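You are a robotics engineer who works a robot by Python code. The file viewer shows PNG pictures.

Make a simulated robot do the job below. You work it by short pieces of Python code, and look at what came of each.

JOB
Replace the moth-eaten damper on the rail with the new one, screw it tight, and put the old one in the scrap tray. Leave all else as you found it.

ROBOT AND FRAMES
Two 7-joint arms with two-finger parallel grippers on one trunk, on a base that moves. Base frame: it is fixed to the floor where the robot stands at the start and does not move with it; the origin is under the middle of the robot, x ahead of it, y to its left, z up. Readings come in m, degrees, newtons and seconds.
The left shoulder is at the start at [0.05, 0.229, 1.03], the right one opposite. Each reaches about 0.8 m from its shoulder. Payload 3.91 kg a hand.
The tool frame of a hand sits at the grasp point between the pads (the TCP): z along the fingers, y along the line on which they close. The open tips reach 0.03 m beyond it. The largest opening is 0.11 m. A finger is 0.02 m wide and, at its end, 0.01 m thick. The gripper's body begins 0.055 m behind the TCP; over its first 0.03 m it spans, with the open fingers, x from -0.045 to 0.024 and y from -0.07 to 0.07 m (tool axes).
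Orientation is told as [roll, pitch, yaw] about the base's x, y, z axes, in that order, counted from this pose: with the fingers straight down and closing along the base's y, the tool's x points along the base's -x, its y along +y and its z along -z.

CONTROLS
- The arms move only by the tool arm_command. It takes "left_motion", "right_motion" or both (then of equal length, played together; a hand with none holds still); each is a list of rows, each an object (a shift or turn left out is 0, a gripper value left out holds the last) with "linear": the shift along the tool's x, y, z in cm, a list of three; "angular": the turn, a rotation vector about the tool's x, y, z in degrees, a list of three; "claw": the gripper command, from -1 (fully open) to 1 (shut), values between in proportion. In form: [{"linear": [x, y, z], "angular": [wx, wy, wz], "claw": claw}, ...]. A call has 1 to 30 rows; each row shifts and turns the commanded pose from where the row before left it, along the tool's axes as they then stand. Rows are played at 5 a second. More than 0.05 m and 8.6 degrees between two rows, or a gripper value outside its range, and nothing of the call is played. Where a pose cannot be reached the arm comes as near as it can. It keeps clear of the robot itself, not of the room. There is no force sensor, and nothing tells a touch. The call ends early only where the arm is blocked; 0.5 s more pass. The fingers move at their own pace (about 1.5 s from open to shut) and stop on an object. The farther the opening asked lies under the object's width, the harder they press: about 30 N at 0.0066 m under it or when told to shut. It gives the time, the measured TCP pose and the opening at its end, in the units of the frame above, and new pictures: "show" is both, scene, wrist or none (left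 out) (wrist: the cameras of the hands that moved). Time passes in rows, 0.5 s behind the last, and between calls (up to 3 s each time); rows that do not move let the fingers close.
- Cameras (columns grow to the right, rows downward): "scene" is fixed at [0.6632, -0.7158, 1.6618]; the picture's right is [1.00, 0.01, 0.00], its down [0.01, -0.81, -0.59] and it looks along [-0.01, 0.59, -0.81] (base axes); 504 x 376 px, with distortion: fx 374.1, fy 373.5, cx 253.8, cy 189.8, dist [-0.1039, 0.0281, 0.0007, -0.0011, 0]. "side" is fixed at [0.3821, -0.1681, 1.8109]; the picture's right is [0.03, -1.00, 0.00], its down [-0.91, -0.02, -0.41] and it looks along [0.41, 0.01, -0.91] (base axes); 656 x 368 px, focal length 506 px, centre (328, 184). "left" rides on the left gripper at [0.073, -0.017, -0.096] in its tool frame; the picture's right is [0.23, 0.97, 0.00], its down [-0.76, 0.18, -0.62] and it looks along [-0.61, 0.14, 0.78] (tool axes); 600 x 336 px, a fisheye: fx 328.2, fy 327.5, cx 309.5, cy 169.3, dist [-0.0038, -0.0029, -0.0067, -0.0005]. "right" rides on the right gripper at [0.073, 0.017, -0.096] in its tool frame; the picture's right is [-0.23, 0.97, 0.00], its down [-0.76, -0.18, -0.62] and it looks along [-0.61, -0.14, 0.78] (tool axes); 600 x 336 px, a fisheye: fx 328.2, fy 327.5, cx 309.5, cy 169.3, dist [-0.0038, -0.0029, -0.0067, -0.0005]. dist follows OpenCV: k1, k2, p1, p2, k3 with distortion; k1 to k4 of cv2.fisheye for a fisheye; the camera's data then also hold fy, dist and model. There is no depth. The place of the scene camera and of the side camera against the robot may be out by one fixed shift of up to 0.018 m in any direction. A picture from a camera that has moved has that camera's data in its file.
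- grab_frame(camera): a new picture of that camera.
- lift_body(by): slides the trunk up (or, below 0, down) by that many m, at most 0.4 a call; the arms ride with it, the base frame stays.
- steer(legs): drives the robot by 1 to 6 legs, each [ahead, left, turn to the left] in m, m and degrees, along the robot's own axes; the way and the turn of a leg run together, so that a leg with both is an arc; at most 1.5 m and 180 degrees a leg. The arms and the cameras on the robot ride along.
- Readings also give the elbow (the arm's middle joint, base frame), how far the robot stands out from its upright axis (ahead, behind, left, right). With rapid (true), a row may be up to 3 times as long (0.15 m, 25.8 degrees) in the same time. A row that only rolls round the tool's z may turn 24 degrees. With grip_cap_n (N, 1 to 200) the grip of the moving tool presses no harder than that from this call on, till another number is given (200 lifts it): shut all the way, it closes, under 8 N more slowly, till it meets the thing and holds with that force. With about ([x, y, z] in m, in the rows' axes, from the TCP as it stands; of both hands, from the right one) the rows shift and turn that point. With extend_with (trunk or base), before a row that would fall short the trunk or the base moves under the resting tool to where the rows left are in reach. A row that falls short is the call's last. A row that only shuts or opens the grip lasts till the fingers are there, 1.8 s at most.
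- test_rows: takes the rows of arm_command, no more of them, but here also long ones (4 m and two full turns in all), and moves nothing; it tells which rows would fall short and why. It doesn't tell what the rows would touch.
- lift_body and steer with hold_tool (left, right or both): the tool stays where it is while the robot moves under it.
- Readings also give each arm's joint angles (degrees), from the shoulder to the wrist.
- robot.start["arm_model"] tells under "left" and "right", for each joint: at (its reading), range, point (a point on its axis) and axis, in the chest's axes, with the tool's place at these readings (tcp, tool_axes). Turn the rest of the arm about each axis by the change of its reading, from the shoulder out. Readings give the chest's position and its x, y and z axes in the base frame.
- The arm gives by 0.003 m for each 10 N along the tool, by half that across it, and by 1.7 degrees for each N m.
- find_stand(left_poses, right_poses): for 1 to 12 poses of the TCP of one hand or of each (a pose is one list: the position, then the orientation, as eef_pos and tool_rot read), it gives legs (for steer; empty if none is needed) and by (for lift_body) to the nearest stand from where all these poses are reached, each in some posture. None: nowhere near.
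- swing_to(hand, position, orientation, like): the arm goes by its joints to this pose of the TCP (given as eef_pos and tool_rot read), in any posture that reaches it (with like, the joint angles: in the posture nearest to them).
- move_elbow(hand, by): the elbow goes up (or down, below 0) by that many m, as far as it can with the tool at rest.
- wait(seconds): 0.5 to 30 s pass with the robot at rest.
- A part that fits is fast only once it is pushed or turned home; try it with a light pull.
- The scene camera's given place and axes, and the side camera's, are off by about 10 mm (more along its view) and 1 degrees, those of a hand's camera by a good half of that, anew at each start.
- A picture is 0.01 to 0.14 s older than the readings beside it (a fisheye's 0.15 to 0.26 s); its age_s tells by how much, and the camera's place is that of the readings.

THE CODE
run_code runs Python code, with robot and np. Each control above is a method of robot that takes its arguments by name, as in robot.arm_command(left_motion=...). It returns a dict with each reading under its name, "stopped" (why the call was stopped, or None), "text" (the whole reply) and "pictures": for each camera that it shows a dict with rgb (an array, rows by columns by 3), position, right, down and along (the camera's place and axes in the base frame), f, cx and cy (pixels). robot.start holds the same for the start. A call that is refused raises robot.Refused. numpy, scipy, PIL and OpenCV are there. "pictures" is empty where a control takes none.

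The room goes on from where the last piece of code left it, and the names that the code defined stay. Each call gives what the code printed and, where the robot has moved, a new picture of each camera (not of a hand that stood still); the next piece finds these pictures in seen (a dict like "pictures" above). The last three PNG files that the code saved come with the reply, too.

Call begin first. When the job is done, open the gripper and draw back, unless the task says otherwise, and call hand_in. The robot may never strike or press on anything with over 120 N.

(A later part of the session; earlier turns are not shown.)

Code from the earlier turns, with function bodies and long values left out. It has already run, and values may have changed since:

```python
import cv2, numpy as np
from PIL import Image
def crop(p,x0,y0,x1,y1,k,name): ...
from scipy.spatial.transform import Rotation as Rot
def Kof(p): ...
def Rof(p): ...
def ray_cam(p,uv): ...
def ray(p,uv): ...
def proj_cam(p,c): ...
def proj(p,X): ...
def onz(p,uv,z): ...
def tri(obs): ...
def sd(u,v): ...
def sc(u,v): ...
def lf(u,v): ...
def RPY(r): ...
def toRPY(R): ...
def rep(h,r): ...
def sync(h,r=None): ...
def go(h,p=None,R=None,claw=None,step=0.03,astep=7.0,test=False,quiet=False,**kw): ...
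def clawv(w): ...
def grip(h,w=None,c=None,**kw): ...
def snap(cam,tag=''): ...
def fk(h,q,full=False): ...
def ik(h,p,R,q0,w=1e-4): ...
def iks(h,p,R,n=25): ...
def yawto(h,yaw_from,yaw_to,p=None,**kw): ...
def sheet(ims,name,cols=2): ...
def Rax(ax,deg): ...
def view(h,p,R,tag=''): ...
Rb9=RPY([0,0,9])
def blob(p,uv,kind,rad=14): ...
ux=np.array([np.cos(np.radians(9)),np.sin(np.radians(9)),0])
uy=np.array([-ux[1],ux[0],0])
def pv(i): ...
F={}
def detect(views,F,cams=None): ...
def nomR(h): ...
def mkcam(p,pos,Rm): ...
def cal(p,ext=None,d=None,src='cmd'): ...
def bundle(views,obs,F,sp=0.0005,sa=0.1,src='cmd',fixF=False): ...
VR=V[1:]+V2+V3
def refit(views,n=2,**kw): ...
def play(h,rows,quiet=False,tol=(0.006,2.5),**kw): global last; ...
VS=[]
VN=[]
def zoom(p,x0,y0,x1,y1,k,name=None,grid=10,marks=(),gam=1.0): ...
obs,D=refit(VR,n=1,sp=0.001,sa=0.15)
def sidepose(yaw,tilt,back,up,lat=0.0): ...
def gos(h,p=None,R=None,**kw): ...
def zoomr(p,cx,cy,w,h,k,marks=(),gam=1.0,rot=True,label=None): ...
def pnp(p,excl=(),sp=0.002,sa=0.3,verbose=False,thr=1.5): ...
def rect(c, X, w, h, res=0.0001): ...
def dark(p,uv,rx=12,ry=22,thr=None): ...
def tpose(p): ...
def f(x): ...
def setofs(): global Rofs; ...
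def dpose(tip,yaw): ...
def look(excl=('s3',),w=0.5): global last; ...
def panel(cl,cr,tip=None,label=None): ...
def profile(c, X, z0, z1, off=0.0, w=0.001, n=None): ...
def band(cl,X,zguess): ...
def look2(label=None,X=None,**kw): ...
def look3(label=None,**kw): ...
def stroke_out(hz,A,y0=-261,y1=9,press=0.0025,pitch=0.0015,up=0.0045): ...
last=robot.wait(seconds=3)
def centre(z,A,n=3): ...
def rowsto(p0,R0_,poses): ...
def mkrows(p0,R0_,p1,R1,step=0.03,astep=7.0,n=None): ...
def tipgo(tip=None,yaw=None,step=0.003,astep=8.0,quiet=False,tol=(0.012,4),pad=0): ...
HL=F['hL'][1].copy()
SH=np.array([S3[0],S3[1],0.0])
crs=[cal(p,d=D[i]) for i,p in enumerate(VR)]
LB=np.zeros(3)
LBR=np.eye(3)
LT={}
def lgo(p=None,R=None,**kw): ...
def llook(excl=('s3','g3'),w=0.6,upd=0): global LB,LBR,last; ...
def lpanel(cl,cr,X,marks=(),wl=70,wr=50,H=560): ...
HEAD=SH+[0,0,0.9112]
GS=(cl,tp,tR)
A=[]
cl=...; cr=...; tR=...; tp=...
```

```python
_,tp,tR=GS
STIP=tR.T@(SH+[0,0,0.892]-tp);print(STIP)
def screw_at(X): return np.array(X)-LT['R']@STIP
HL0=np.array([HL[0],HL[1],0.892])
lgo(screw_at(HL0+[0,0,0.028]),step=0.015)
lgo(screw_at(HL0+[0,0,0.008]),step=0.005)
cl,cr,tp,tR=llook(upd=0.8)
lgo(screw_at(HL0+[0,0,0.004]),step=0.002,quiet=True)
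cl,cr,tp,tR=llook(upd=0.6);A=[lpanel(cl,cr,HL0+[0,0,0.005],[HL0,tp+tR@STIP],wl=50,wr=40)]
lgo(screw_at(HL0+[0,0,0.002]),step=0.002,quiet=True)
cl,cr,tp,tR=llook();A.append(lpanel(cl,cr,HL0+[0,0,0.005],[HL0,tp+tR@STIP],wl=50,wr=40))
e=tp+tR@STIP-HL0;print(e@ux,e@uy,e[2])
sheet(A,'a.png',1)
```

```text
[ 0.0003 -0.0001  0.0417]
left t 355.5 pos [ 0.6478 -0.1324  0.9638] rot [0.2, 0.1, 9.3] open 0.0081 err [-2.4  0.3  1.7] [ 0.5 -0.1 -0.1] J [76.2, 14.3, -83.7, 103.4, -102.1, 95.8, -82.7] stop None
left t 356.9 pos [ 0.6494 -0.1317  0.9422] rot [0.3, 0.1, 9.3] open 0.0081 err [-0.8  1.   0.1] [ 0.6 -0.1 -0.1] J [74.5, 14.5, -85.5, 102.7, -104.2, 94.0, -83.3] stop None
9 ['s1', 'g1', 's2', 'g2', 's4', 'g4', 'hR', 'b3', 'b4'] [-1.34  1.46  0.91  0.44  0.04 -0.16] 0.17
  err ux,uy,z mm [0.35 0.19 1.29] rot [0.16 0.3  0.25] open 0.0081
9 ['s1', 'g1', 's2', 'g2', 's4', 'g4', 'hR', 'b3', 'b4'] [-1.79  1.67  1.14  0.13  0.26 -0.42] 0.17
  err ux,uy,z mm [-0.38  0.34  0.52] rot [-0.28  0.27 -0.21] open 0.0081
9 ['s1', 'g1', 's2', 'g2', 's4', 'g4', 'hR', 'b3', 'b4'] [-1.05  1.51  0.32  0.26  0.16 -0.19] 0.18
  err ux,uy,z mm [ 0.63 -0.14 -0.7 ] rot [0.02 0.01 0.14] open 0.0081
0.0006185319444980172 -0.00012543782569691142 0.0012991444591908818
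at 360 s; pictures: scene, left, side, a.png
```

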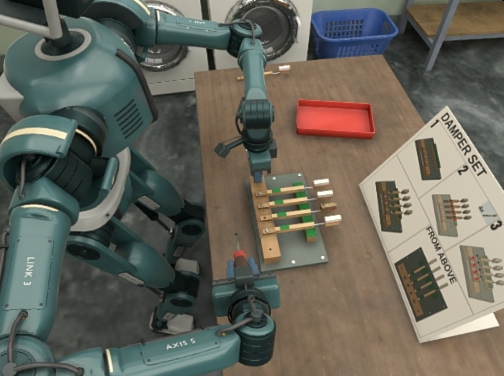

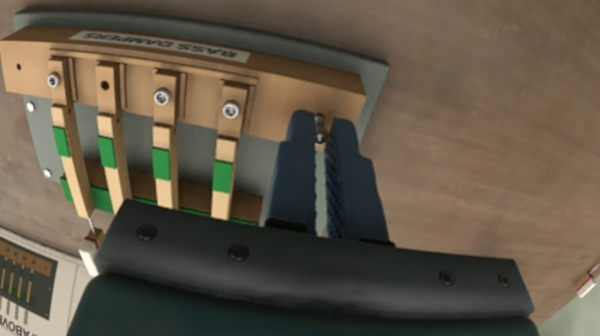

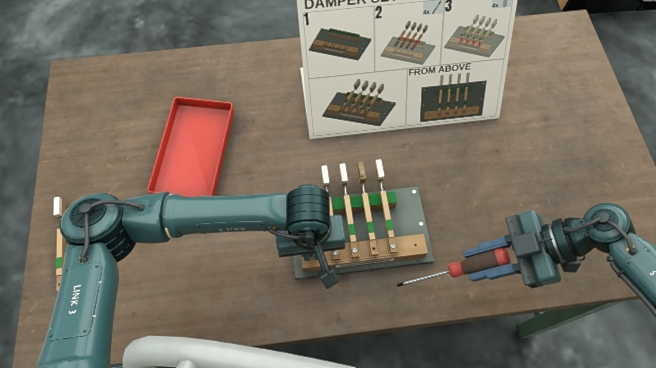

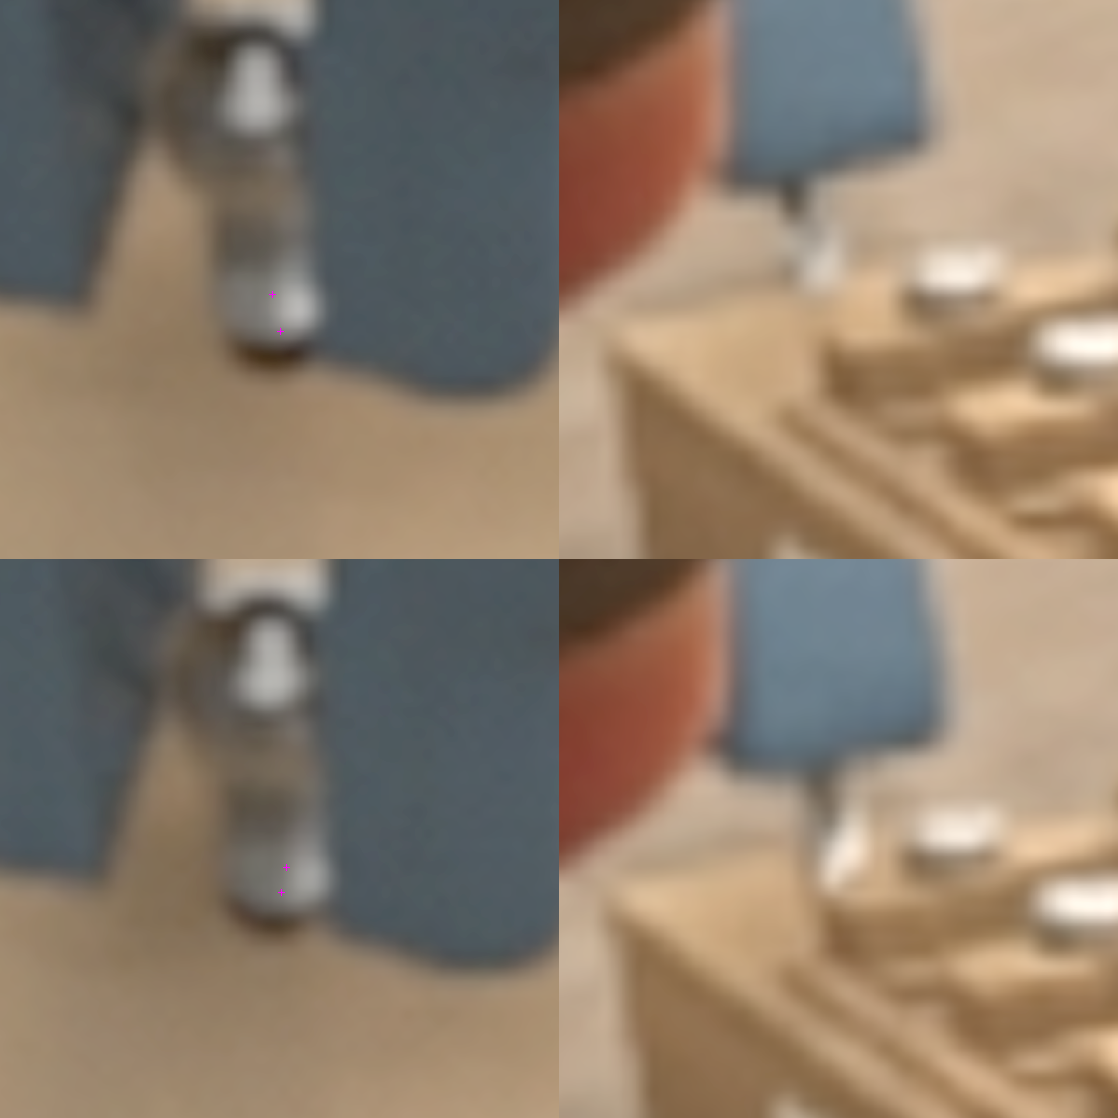

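```python
LB=LB+ux*0.0004
A=[]
for dz in (0.0,-0.002,-0.004):
    lgo(screw_at(HL0+[0,0,dz]),step=0.001,quiet=True)
    cl,cr,tp,tR=llook();A.append(lpanel(cl,cr,tp+tR@STIP+[0,0,0.007],[HL0],wl=50,wr=40,H=450))
sheet(A,'a.png',2)
```

```text
9 ['s1', 'g1', 's2', 'g2', 's4', 'g4', 'hR', 'b3', 'b4'] [-1.8   1.45  1.38  0.29  0.16 -0.18] 0.18
  err ux,uy,z mm [-0.52 -0.1   0.36] rot [0.05 0.01 0.15] open 0.0081
9 ['s1', 'g1', 's2', 'g2', 's4', 'g4', 'hR', 'b3', 'b4'] [-1.67  1.53  1.18  0.28  0.11 -0.18] 0.19
  err ux,uy,z mm [-0.38 -0.05  0.16] rot [ 0.04 -0.04  0.15] open 0.0081
9 ['s1', 'g1', 's2', 'g2', 's4', 'g4', 'hR', 'b3', 'b4'] [-1.68  1.53  1.18  0.29  0.14 -0.17] 0.18
  err ux,uy,z mm [-0.38 -0.06  0.16] rot [ 0.05 -0.01  0.16] open 0.0081
at 364 s; pictures: scene, left, side, a.png
```

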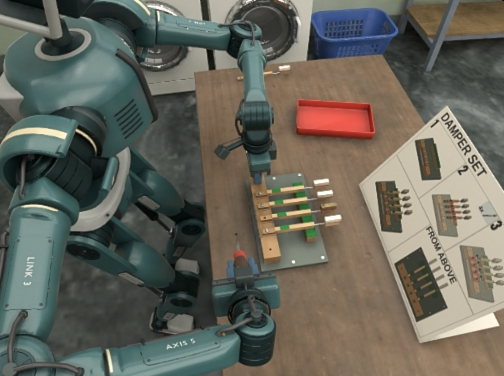

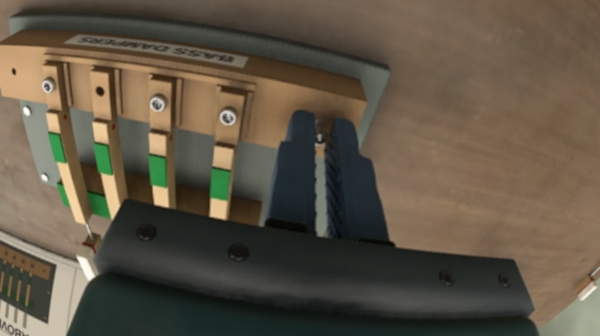

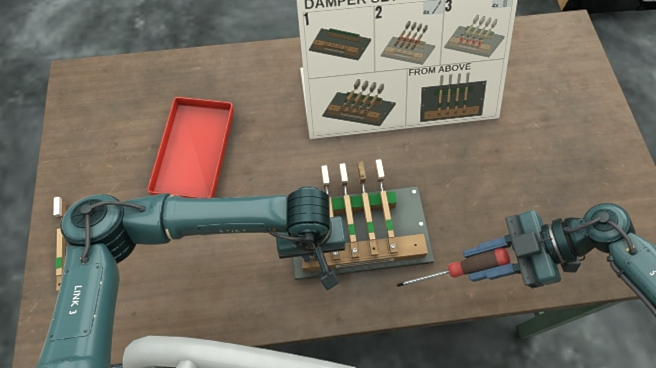

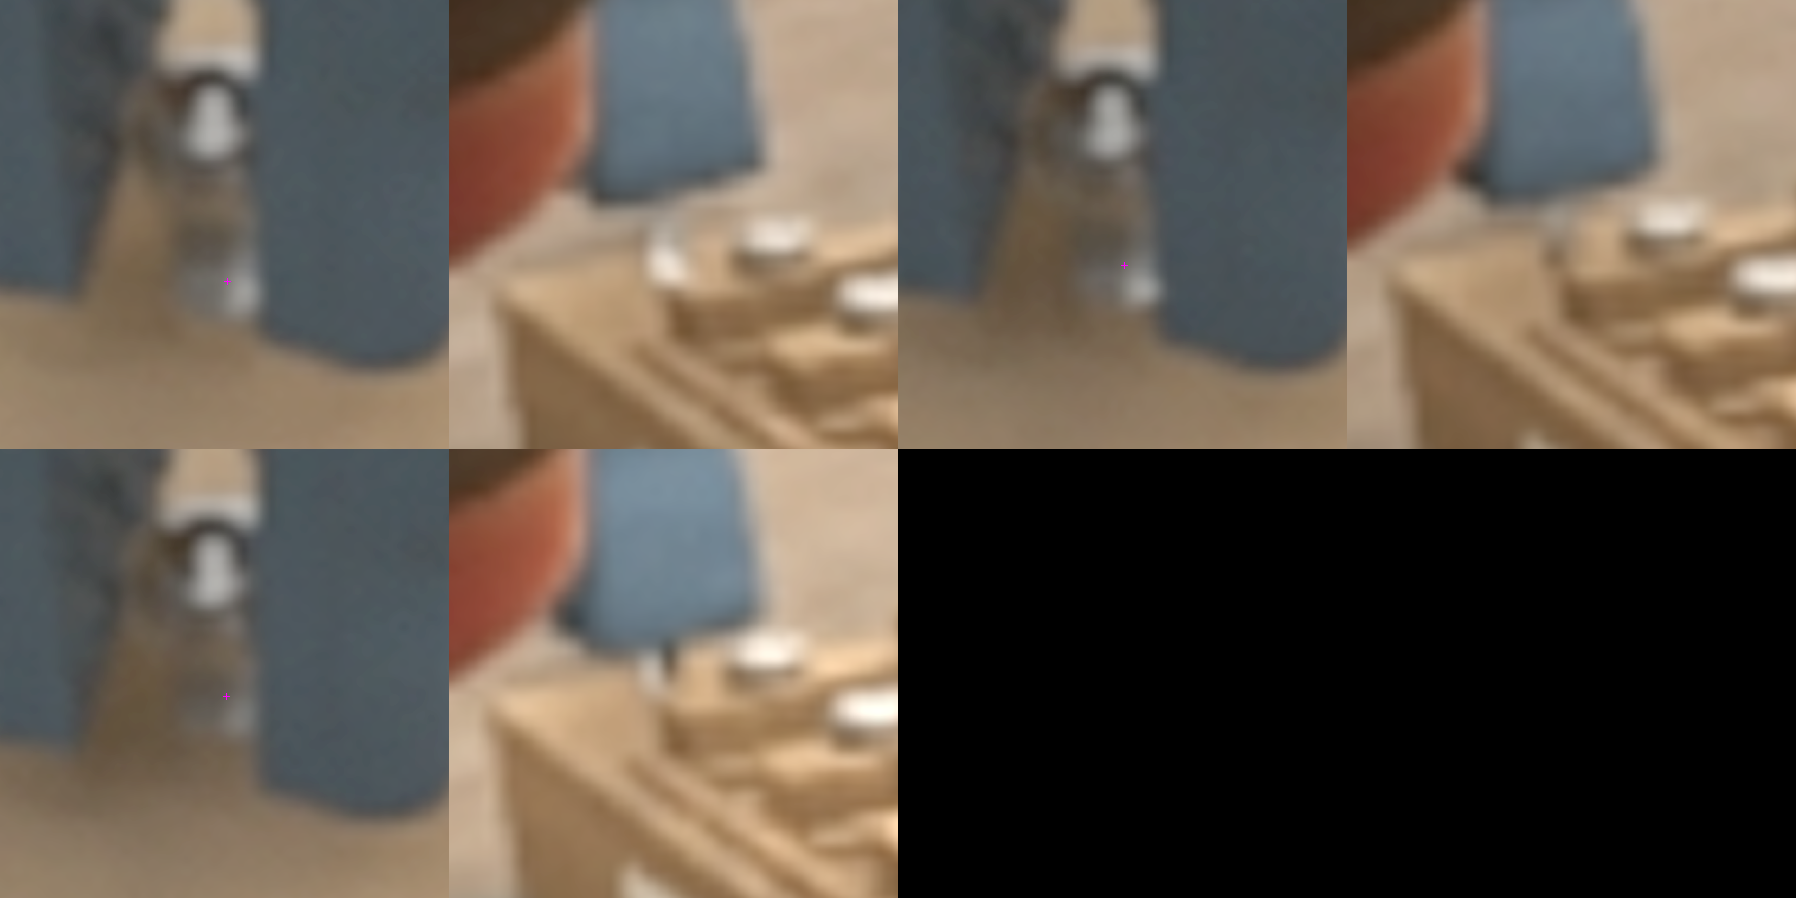

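```python
A=[]
for dz in (-0.006,-0.008,-0.0095):
    lgo(screw_at(HL0+[0,0,dz]),step=0.001,quiet=True)
    cl,cr,tp,tR=llook();A.append(lpanel(cl,cr,tp+tR@STIP+[0,0,0.007],[HL0],wl=50,wr=40,H=450))
sheet(A,'a.png',2)
```

```text
9 ['s1', 'g1', 's2', 'g2', 's4', 'g4', 'hR', 'b3', 'b4'] [-1.56  1.49  1.01  0.28  0.12 -0.17] 0.19
  err ux,uy,z mm [-0.27 -0.12 -0.01] rot [ 0.05 -0.03  0.15] open 0.0081
9 ['s1', 'g1', 's2', 'g2', 's4', 'g4', 'hR', 'b3', 'b4'] [-1.56  1.55  0.95  0.27  0.12 -0.19] 0.17
  err ux,uy,z mm [-0.26 -0.07 -0.07] rot [ 0.03 -0.02  0.14] open 0.0081
9 ['s1', 'g1', 's2', 'g2', 's4', 'g4', 'hR', 'b3', 'b4'] [-1.49  1.5   0.36  0.27  0.13 -0.17] 0.19
  err ux,uy,z mm [-0.29 -0.14 -0.66] rot [ 0.03 -0.02  0.16] open 0.0081
at 368 s; pictures: scene, left, side, a.png
```

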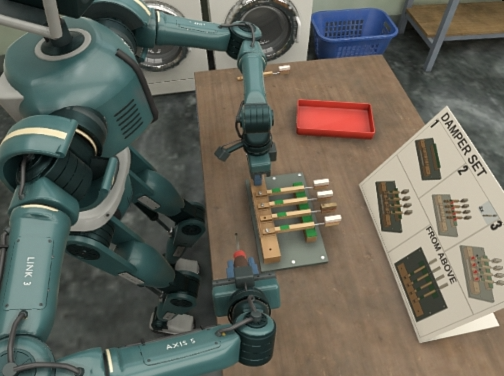

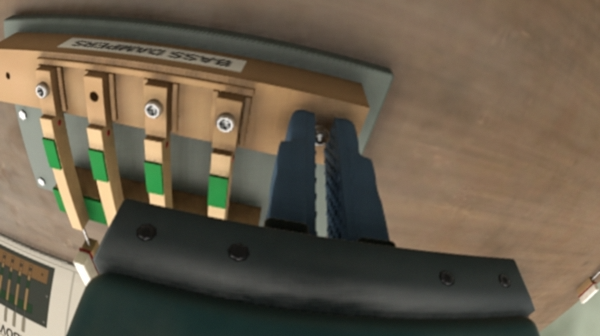

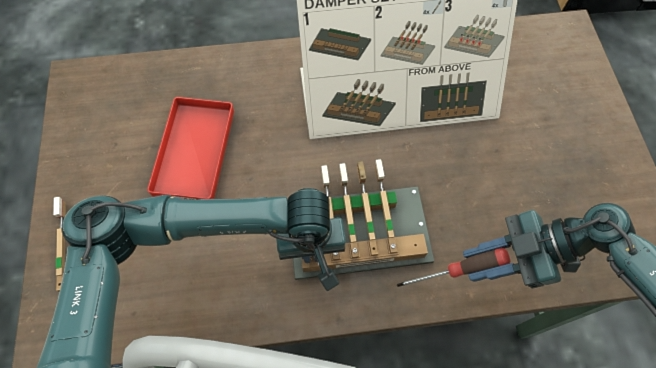

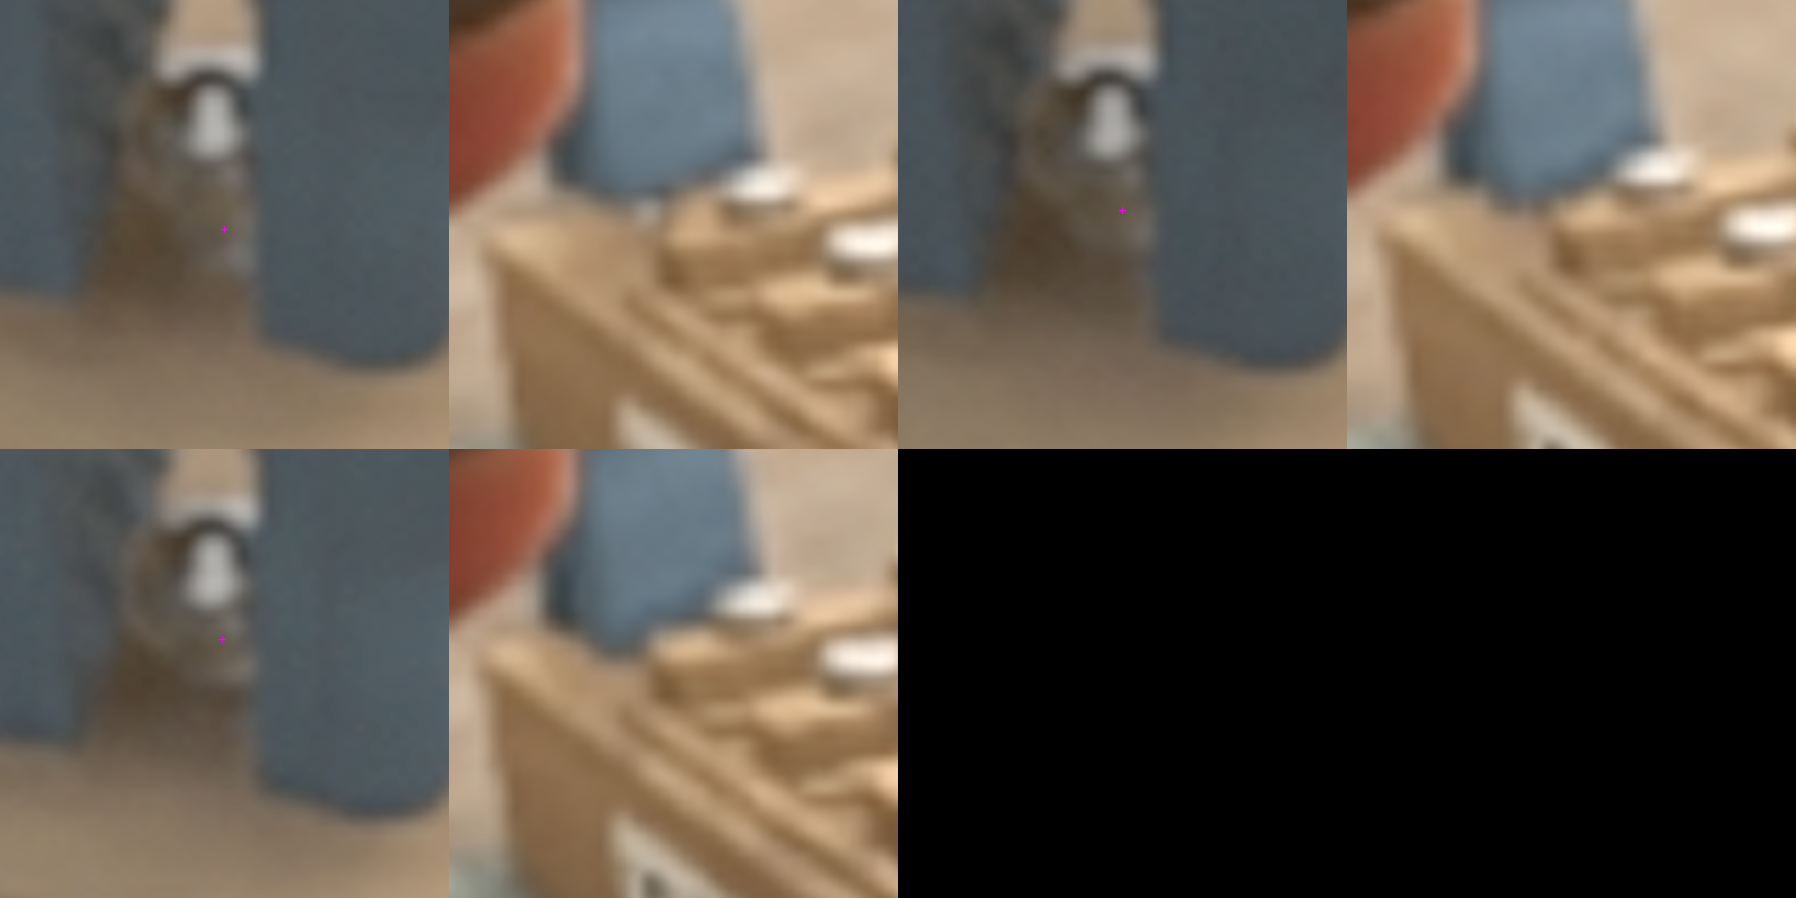

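```python
grip('left',w=0.024)
cl,cr,tp,tR=llook();A=[lpanel(cl,cr,HL0+[0,0,0.005],[HL0],wl=60,wr=40,H=450)]
lgo(screw_at(HL0+[0,0,0.02]),step=0.005)
cl,cr,tp,tR=llook();A.append(lpanel(cl,cr,HL0+[0,0,0.005],[HL0,HL0+[0,0,0.0033],HL0+[0,0,0.0092]],wl=60,wr=40,H=450))
sheet(A,'a.png',2)
```

```text
left t 368.6 pos [ 0.6489 -0.1324  0.924 ] rot [0.1, 0.0, 9.3] open 0.0243 err [-0.9  0.8  0.8] [ 0.3  0.2 -0. ] J [72.9, 14.5, -87.2, 102.1, -106.5, 91.9, -83.7] stop None
10 ['s1', 'g1', 's2', 'g2', 's4', 'g4', 'hR', 'b2', 'b3', 'b4'] [-1.23  1.45  0.08  0.24  0.07 -0.23] 0.2
  err ux,uy,z mm [-0.05 -0.24 -0.94] rot [-0.   -0.08  0.1 ] open 0.0243
left t 370.7 pos [ 0.6494 -0.1327  0.9537] rot [0.1, 0.0, 9.3] open 0.0243 err [-0.4  0.4  1. ] [ 0.3  0.2 -0. ] J [74.2, 14.4, -84.0, 103.3, -104.5, 95.3, -83.2] stop None
11 ['s1', 'g1', 's2', 'g2', 's4', 'g4', 'hR', 'b1', 'b2', 'b3', 'b4'] [-1.49  1.55  0.26  0.23  0.17 -0.21] 0.18
  err ux,uy,z mm [-0.24 -0.06 -0.76] rot [-0.01  0.03  0.12] open 0.0243
at 371 s; pictures: scene, left, side, a.png
```

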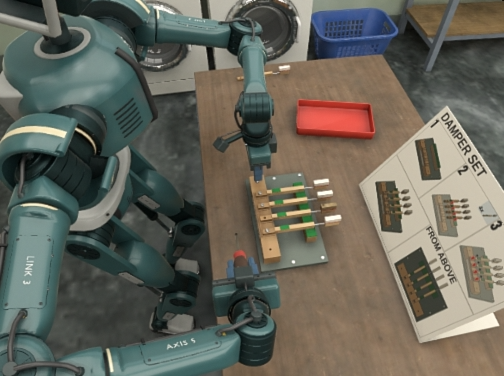

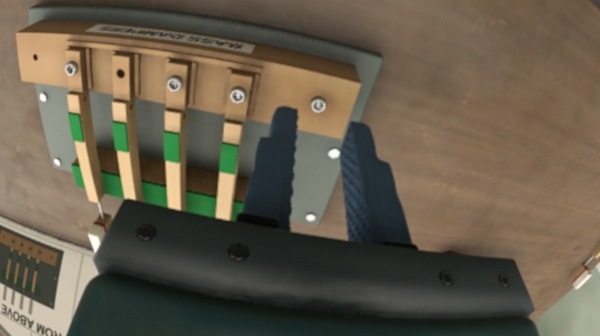

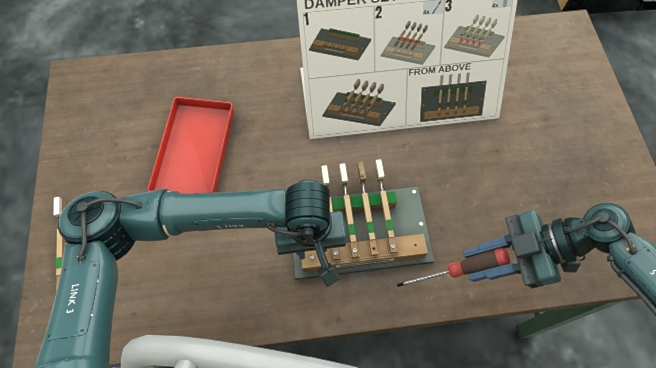

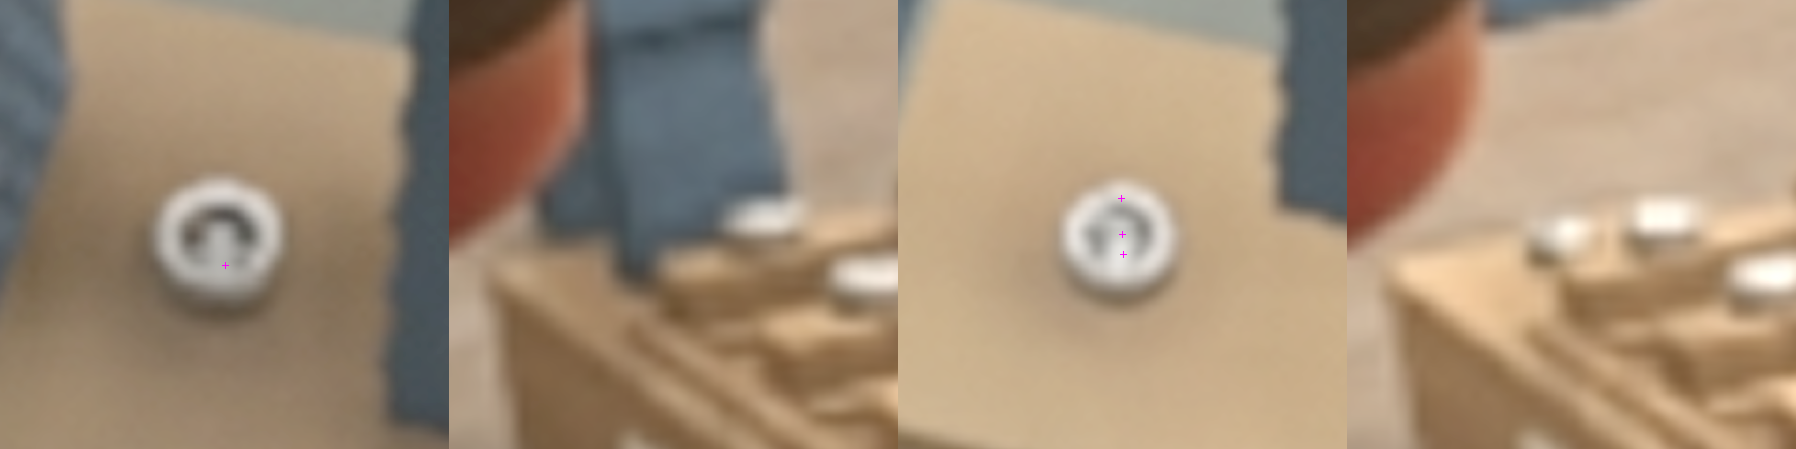

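```python
del F['hL']
F['pk']=('screw',HL0+[0,0,0.0022])
GD=SH+ux*0.045
lgo(screw_at(HL0+[0,0,0.04]),step=0.01,claw=clawv(0.022))
lgo(GD+[0,0,0.97],step=0.02)
lgo(GD+[0,0,0.945],step=0.01)
cl,cr,tp,tR=llook(excl=('s3','g3','pk'),upd=0.8)
zoom(cl,200,0,440,240,4,'a.png',marks=[proj(cl,SH+[0,0,0.9017]),proj(cl,F['g3'][1])],gam=0.7)
```

```text
left t 372.5 pos [ 0.6488 -0.1318  0.9739] rot [0.1, 0.0, 9.3] open 0.0259 err [-1.   1.3  1.2] [ 0.3  0.2 -0. ] J [76.1, 14.1, -82.4, 103.9, -102.2, 97.1, -82.6] stop None
left t 374.4 pos [ 0.7107 -0.2408  0.9689] rot [0.2, 0.1, 9.3] open 0.0218 err [-1.7 -0.1 -0.1] [ 0.4  0.3 -0. ] J [79.0, -7.8, -83.6, 69.4, -102.9, 93.5, -94.4] stop None
left t 375.3 pos [ 0.7107 -0.2404  0.9445] rot [0.1, 0.0, 9.3] open 0.0218 err [-1.7  0.3  0.5] [ 0.3  0.2 -0. ] J [76.9, -7.8, -85.5, 68.5, -104.4, 91.1, -94.9] stop None
10 ['s1', 'g1', 's2', 'g2', 's4', 'g4', 'b1', 'b2', 'b3', 'b4'] [-1.08  1.26  0.12  0.24  0.17 -0.2 ] 0.18
  err ux,uy,z mm [ 0.16 -0.41 -0.86] rot [0.   0.02 0.13] open 0.0218
at 376 s; pictures: scene, left, side, a.png
```

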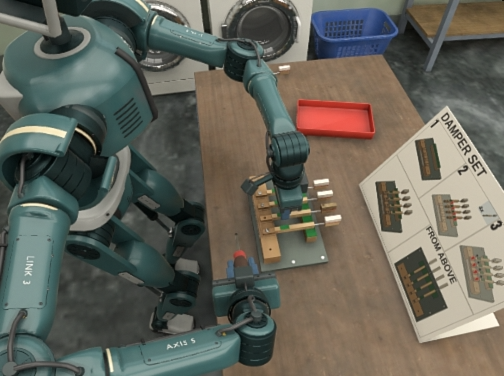

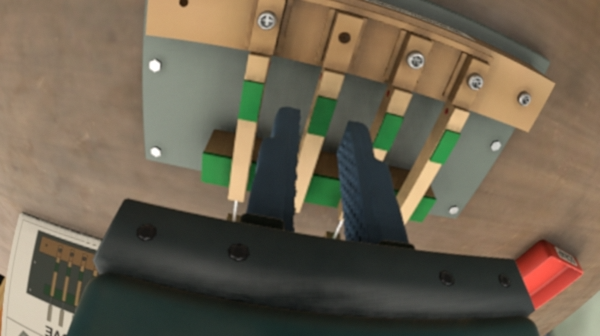

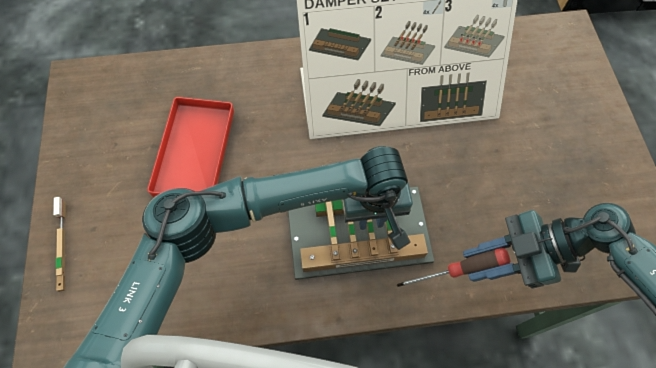

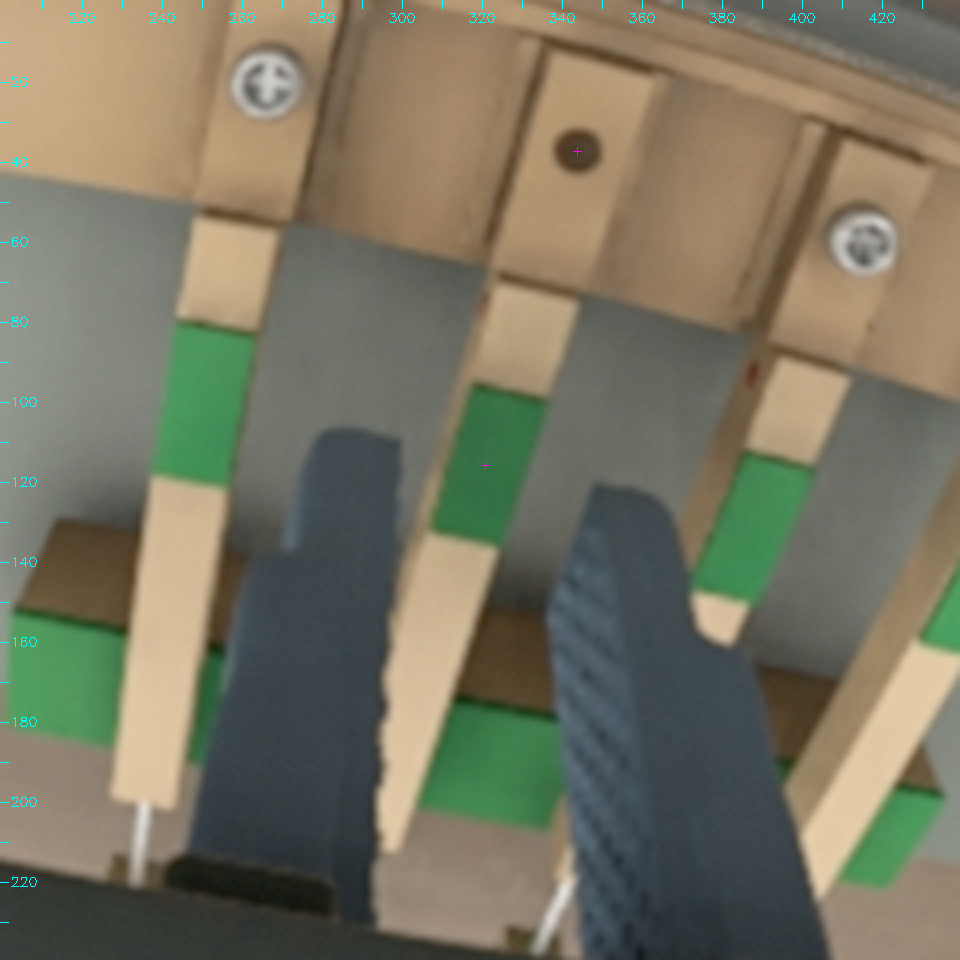

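```python
EX=('s3','g3','pk')
lgo(GD+[0,0,0.9235],step=0.005)
cl,cr,tp,tR=llook(excl=EX,upd=0.6);REF0=cl
lgo(quiet=True)
grip('left',c=1,grip_cap_n=20)
cl,cr,tp,tR=llook(excl=EX,w=1.0);REF1=cl;A=[zoom(cl,240,0,420,200,4,gam=0.7)]
lgo(GD+[0,0,0.9235+0.008],step=0.002)
cl,cr,tp,tR=llook(excl=EX);A.append(zoom(cl,240,0,420,200,4,gam=0.7))
sheet(A,'a.png')
u=proj(cr,SH+ux*0.06+[0,0,0.91]);Image.fromarray(zoomr(cr,u[0],u[1],220,120,5)).save('b.png')
```

```text
left t 377.1 pos [ 0.7118 -0.2396  0.924 ] rot [0.1, 0.0, 9.3] open 0.0218 err [-0.4  0.9  0.8] [0.3 0.2 0.1] J [75.1, -7.9, -87.0, 67.5, -105.6, 89.0, -95.5] stop None
10 ['s1', 'g1', 's2', 's4', 'g4', 'hR', 'b1', 'b2', 'b3', 'b4'] [-0.73  1.59  0.04  0.22  0.16 -0.11] 0.23
  err ux,uy,z mm [ 0.4   0.16 -0.24] rot [-0.02  0.    0.12] open 0.0218
left t 379.0 pos [ 0.7103 -0.2378  0.9229] rot [0.1, 0.0, 9.3] open 0.0096 err [-1.6  2.8 -0.4] [0.3 0.2 0.1] J [75.1, -7.9, -87.0, 67.7, -105.6, 89.0, -95.3] stop None
11 ['s1', 'g1', 's2', 'g2', 's4', 'g4', 'hR', 'b1', 'b2', 'b3', 'b4'] [-1.19  1.62  0.09  0.22  0.14 -0.02] 0.21
  err ux,uy,z mm [-0.35  0.17 -0.09] rot [-0.01 -0.02  0.14] open 0.0096
left t 381.3 pos [ 0.7101 -0.2397  0.931 ] rot [0.1, 0.0, 9.3] open 0.0096 err [-1.9  0.9 -0.3] [0.3 0.2 0.1] J [75.9, -7.8, -86.5, 68.2, -105.0, 89.7, -95.0] stop None
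11 ['s1', 'g1', 's2', 'g2', 's4', 'g4', 'hR', 'b1', 'b2', 'b3', 'b4'] [-1.28  1.37 -0.06  0.18  0.15 -0.04] 0.23
  err ux,uy,z mm [-0.39 -0.04 -0.24] rot [-0.04 -0.01  0.12] open 0.0096
at 382 s; pictures: scene, left, side, a.png, b.png
```

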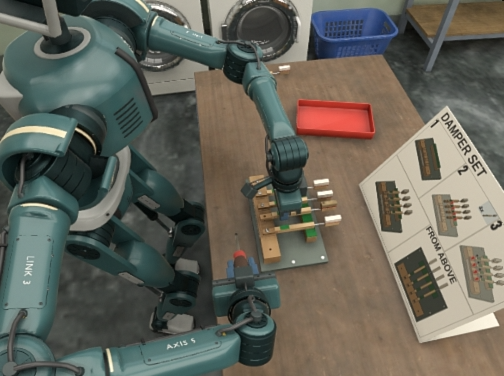

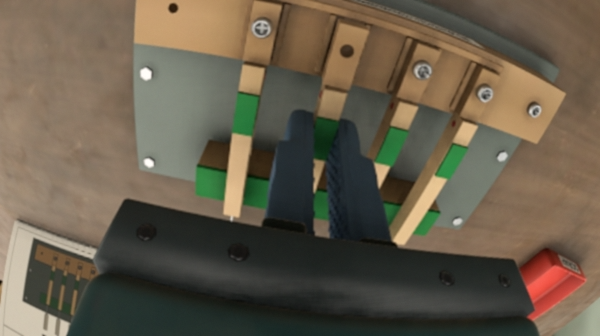

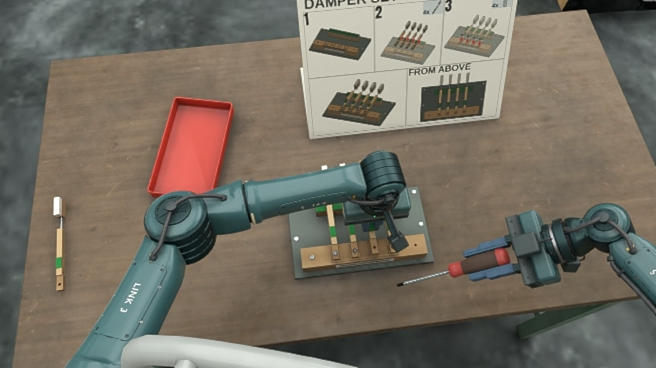

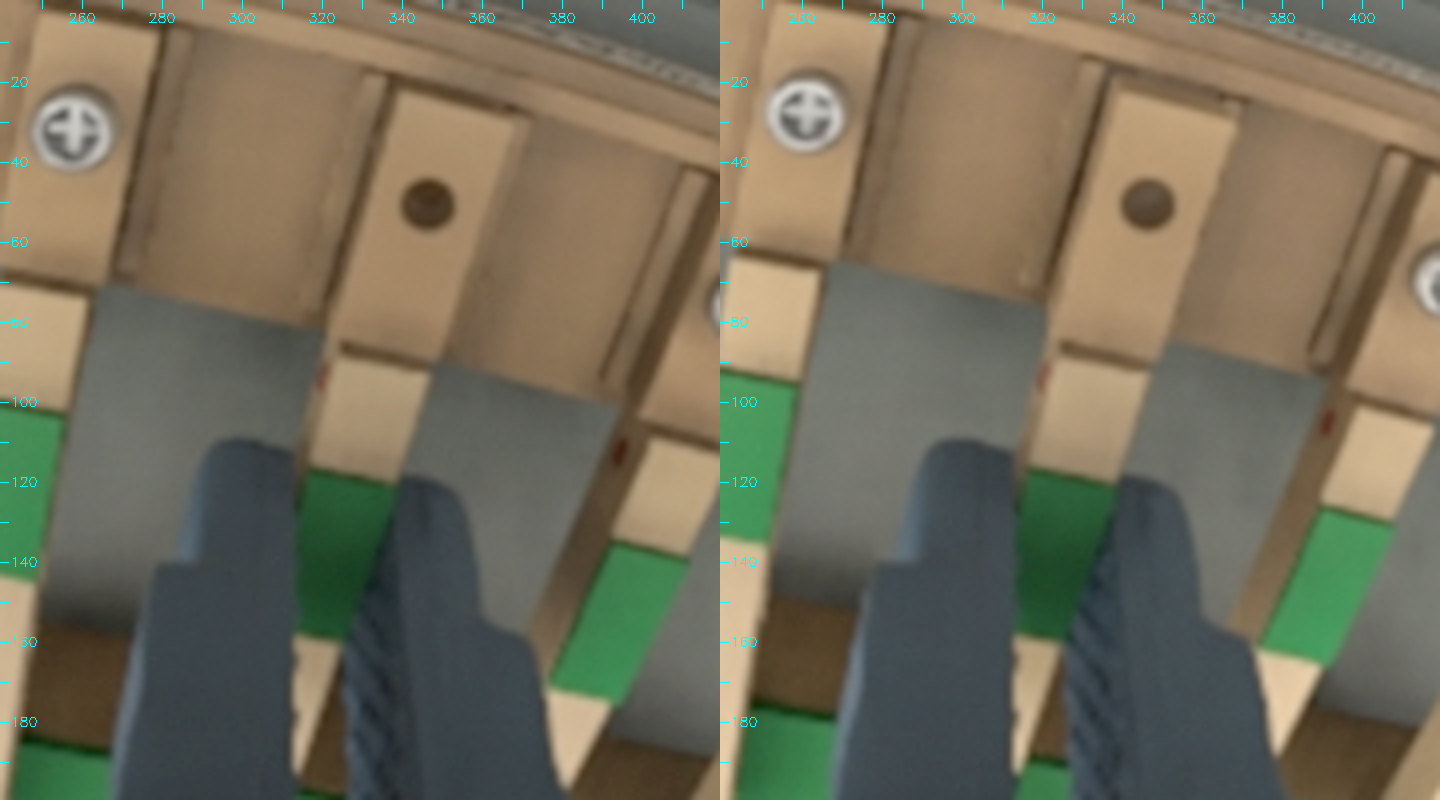

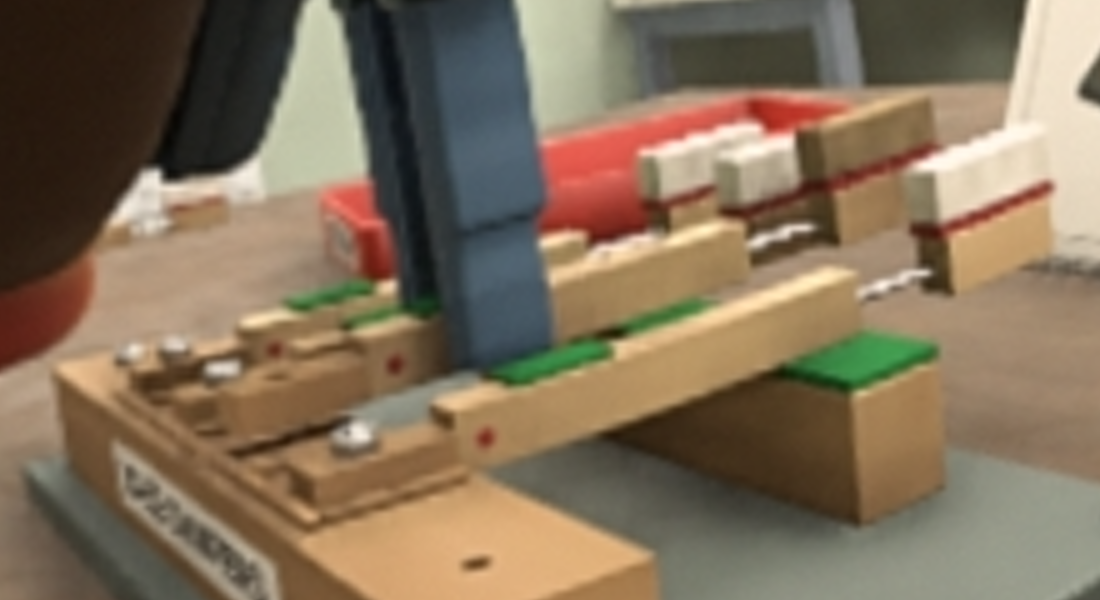

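```python
lgo(GD+[0,0,0.9235+0.04],step=0.006)
lgo(GD+[0,0,1.0],step=0.012)
lgo(GD+uy*0.07+[0,0,1.0],step=0.02)
cl,cr,tp,tR=llook(excl=EX)
u=proj(cl,SH+[0,0,0.892]);Image.fromarray(zoomr(cl,u[0],u[1],90,60,10,gam=0.7,marks=[u])).save('a.png')
gos('left',[0.80,0.13,1.02],[0,0,-5],step=0.025);robot.wait(seconds=0.6)
pt=snap('left');ct=cal(pt)
zoom(ct,150,0,470,240,4,'b.png',gam=0.8)
CN=[cal(p) for p in VN]
print('hole',tri([(CN[0],(323.8,32.2)),(CN[1],(402.2,120.7))]))
print('green',tri([(CN[0],(315.3,84.2)),(CN[1],(352.8,115.5))]))
print('leverend',tri([(CN[0],(300.3,167.5)),(CN[1],(258,100.7))]))
print('headnear',tri([(CN[0],(295.5,201)),(CN[1],(221,105))]))
for z in (0.875,0.878): print('headfar',onz(CN[1],(171,100),z))
```

```text
left t 383.4 pos [ 0.7101 -0.2398  0.9636] rot [0.1, 0.0, 9.3] open 0.0096 err [-1.8  0.8  0.3] [0.3 0.2 0.1] J [78.8, -7.6, -84.5, 69.5, -102.9, 92.6, -94.4] stop None
left t 384.6 pos [ 0.7116 -0.2383  1.0006] rot [0.1, 0.0, 9.3] open 0.0096 err [-0.4  2.3  0.8] [0.3 0.2 0.1] J [81.9, -7.8, -81.1, 70.3, -101.0, 96.6, -93.8] stop None
left t 385.9 pos [ 0.6999 -0.1701  0.999 ] rot [0.0, 0.0, 9.3] open 0.0096 err [-1.1  1.3 -0.8] [0.2 0.2 0.1] J [80.8, 5.7, -80.6, 87.1, -99.7, 97.8, -90.6] stop None
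7 ['s1', 'g2', 'g4', 'b1', 'b2', 'b3', 'b4'] [-0.97  1.51 -0.25  0.14  0.19 -0.12] 0.19
  err ux,uy,z mm [-0.11  0.05 -0.43] rot [-0.09  0.04  0.04] open 0.0096
left t 389.5 pos [0.8003 0.132  1.0226] rot [0.1, 0.1, -4.9] open 0.0096 err [0.3 2.  2.6] [0.1 0.1 0.1] J [82.9, 43.5, -76.9, 84.6, -95.9, 97.8, -144.8] stop None
hole (array([0.593 , 0.3401, 0.8582]), [0.3, 0.3])
green (array([0.6325, 0.35  , 0.8635]), [0.4, 0.4])
leverend (array([0.701 , 0.3669, 0.8621]), [0.6, 0.6])
headnear (array([0.7248, 0.3722, 0.8762]), [0.6, 0.6])
headfar [0.7614 0.3817 0.875 ]
headfar [0.7606 0.3798 0.878 ]
at 390 s; pictures: scene, left, side, a.png, b.png
```

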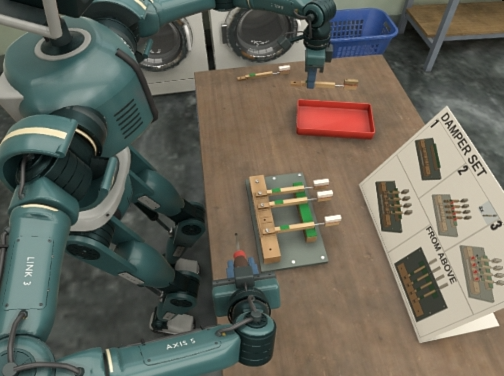

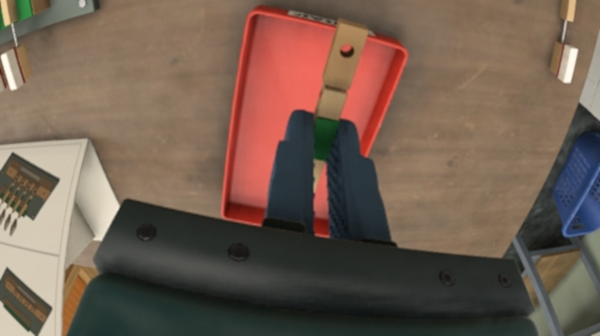

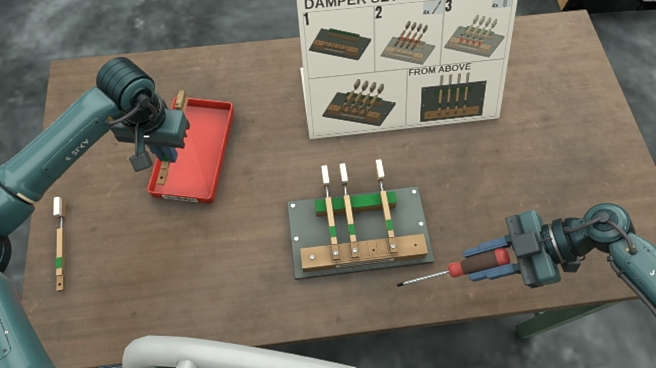

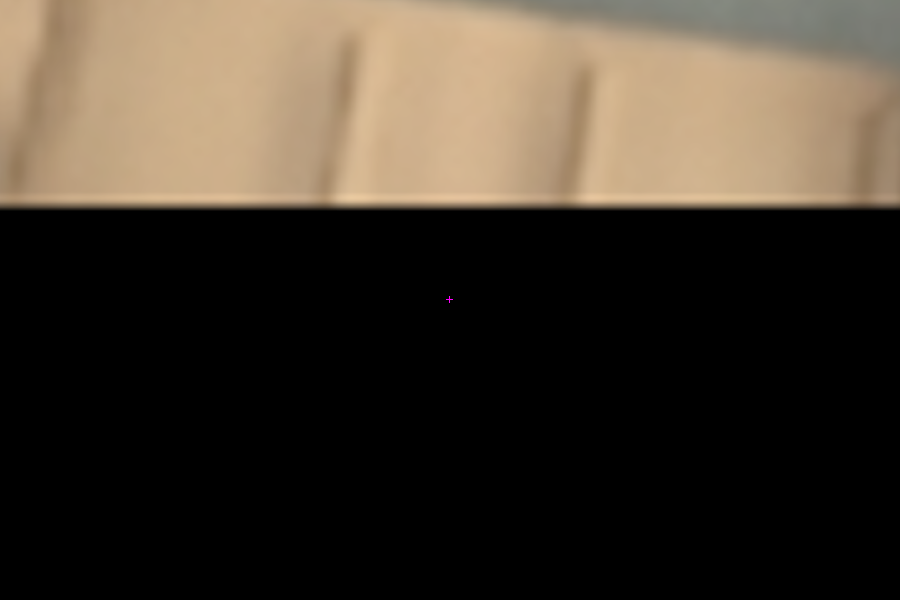

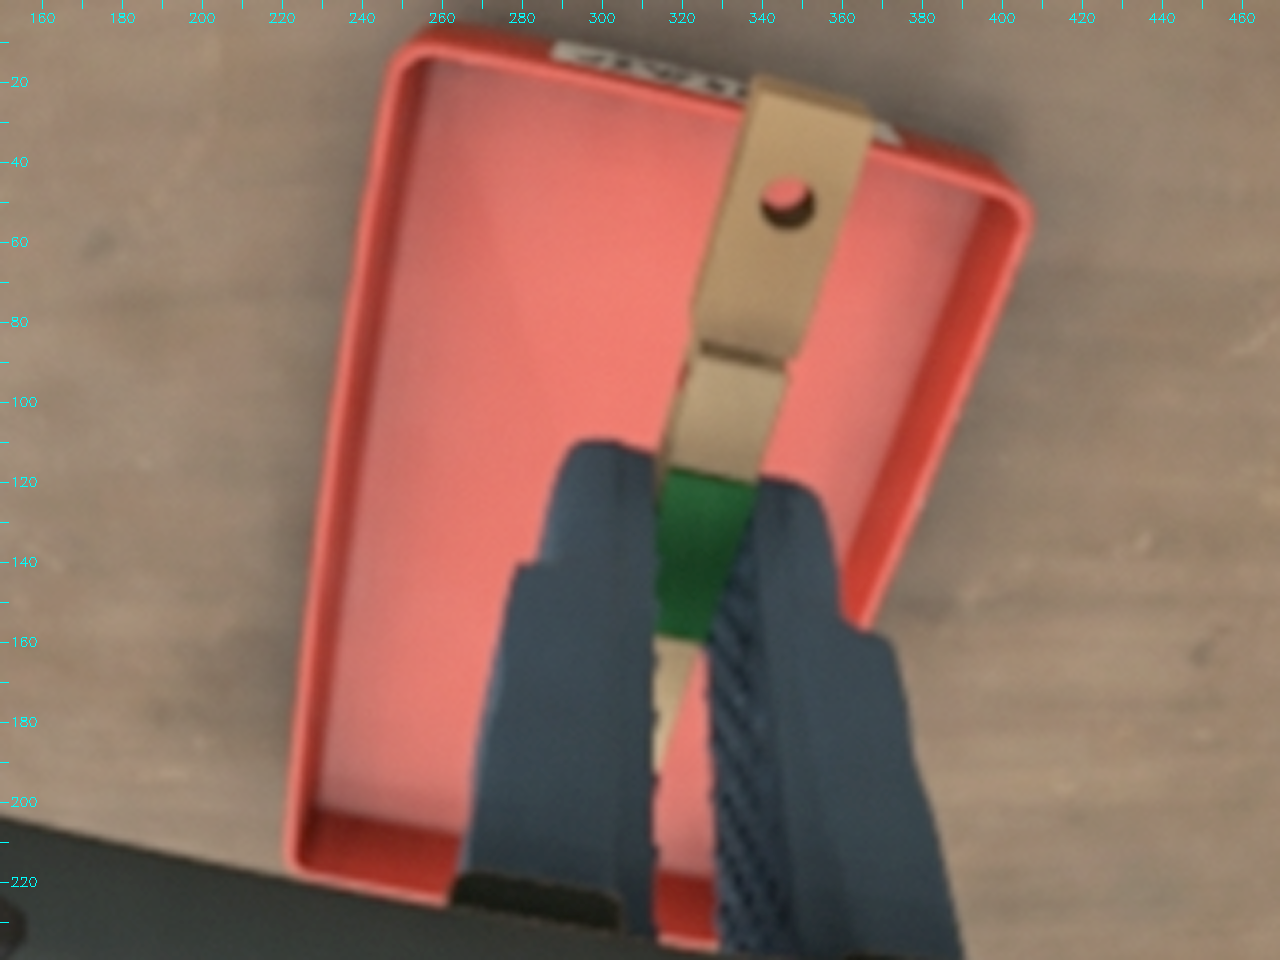

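```python
print('rim tri',tri([(ct,(405.5,51)),(cal(VS[0]),(365,185)),(cal(VS[2]),(384,215))]))
print('rim tri',tri([(ct,(250,13)),(cal(VS[0]),(241,168)),(cal(VS[2]),(234,170))]))
for z in (0.88,0.885): print(z,[onz(ct,u,z) for u in ((250,13),(405.5,51),(223,216))])
for z in (0.853,): print(z,[onz(ct,u,z) for u in ((258,15),(395,48),(230,201))])
```

```text
rim tri (array([0.7911, 0.2118, 0.8412]), [1.3, 3.7, 4.7])
rim tri (array([0.7687, 0.0766, 0.8766]), [3.0, 1.8, 3.0])
0.88 [array([0.7705, 0.0753, 0.88  ]), array([0.7801, 0.198 , 0.88  ]), array([0.9911, 0.057 , 0.88  ])]
0.885 [array([0.7694, 0.0761, 0.885 ]), array([0.7788, 0.1963, 0.885 ]), array([0.9856, 0.0582, 0.885 ])]
0.853 [array([0.7773, 0.0779, 0.853 ]), array([0.7864, 0.1972, 0.853 ]), array([0.9931, 0.06  , 0.853 ])]
at 390 s; pictures: none, as the robot has not moved
```

```python
Rt=RPY([0,0,-4.7]);PT=np.array([0.8537,0.1316,0])
lgo(PT+[0,0,0.95],Rt,step=0.02)
lgo(PT+[0,0,0.915],step=0.01);robot.wait(seconds=0.5);pa=snap('left');sa=snap('scene')
lgo(PT+[0,0,0.892],step=0.005)
lgo(PT+[0,0,0.8855],step=0.002);robot.wait(seconds=0.5);pb=snap('left');sb=snap('scene')
sheet([pa,pb],'a.png');sheet([zoom(s_,280,60,390,150,6) for s_ in (sa,sb)],'b.png')
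```

```text
left t 391.4 pos [0.8536 0.1303 0.9492] rot [0.2, 0.2, -4.9] open 0.0096 err [-1.   0.2 -0.7] [ 0.4  0.3 -0.4] J [78.3, 33.9, -79.8, 65.0, -100.4, 89.5, -154.5] stop None
left t 392.6 pos [0.8546 0.1298 0.9145] rot [0.2, 0.2, -4.9] open 0.0096 err [ 0.  -0.3 -0.4] [ 0.4  0.3 -0.4] J [75.3, 33.0, -80.7, 63.1, -101.6, 85.7, -155.3] stop None
left t 394.4 pos [0.8544 0.1308 0.8928] rot [0.2, 0.2, -4.9] open 0.0096 err [-0.1  0.7  0.9] [ 0.4  0.3 -0.4] J [73.4, 32.3, -81.3, 61.5, -102.3, 83.3, -155.9] stop None
left t 395.6 pos [0.8545 0.1308 0.8866] rot [0.2, 0.1, -4.9] open 0.0096 err [-0.1  0.7  1.2] [ 0.4  0.2 -0.4] J [72.8, 31.9, -81.5, 60.8, -102.5, 82.5, -156.2] stop None
at 396 s; pictures: scene, left, side, a.png, b.png
```

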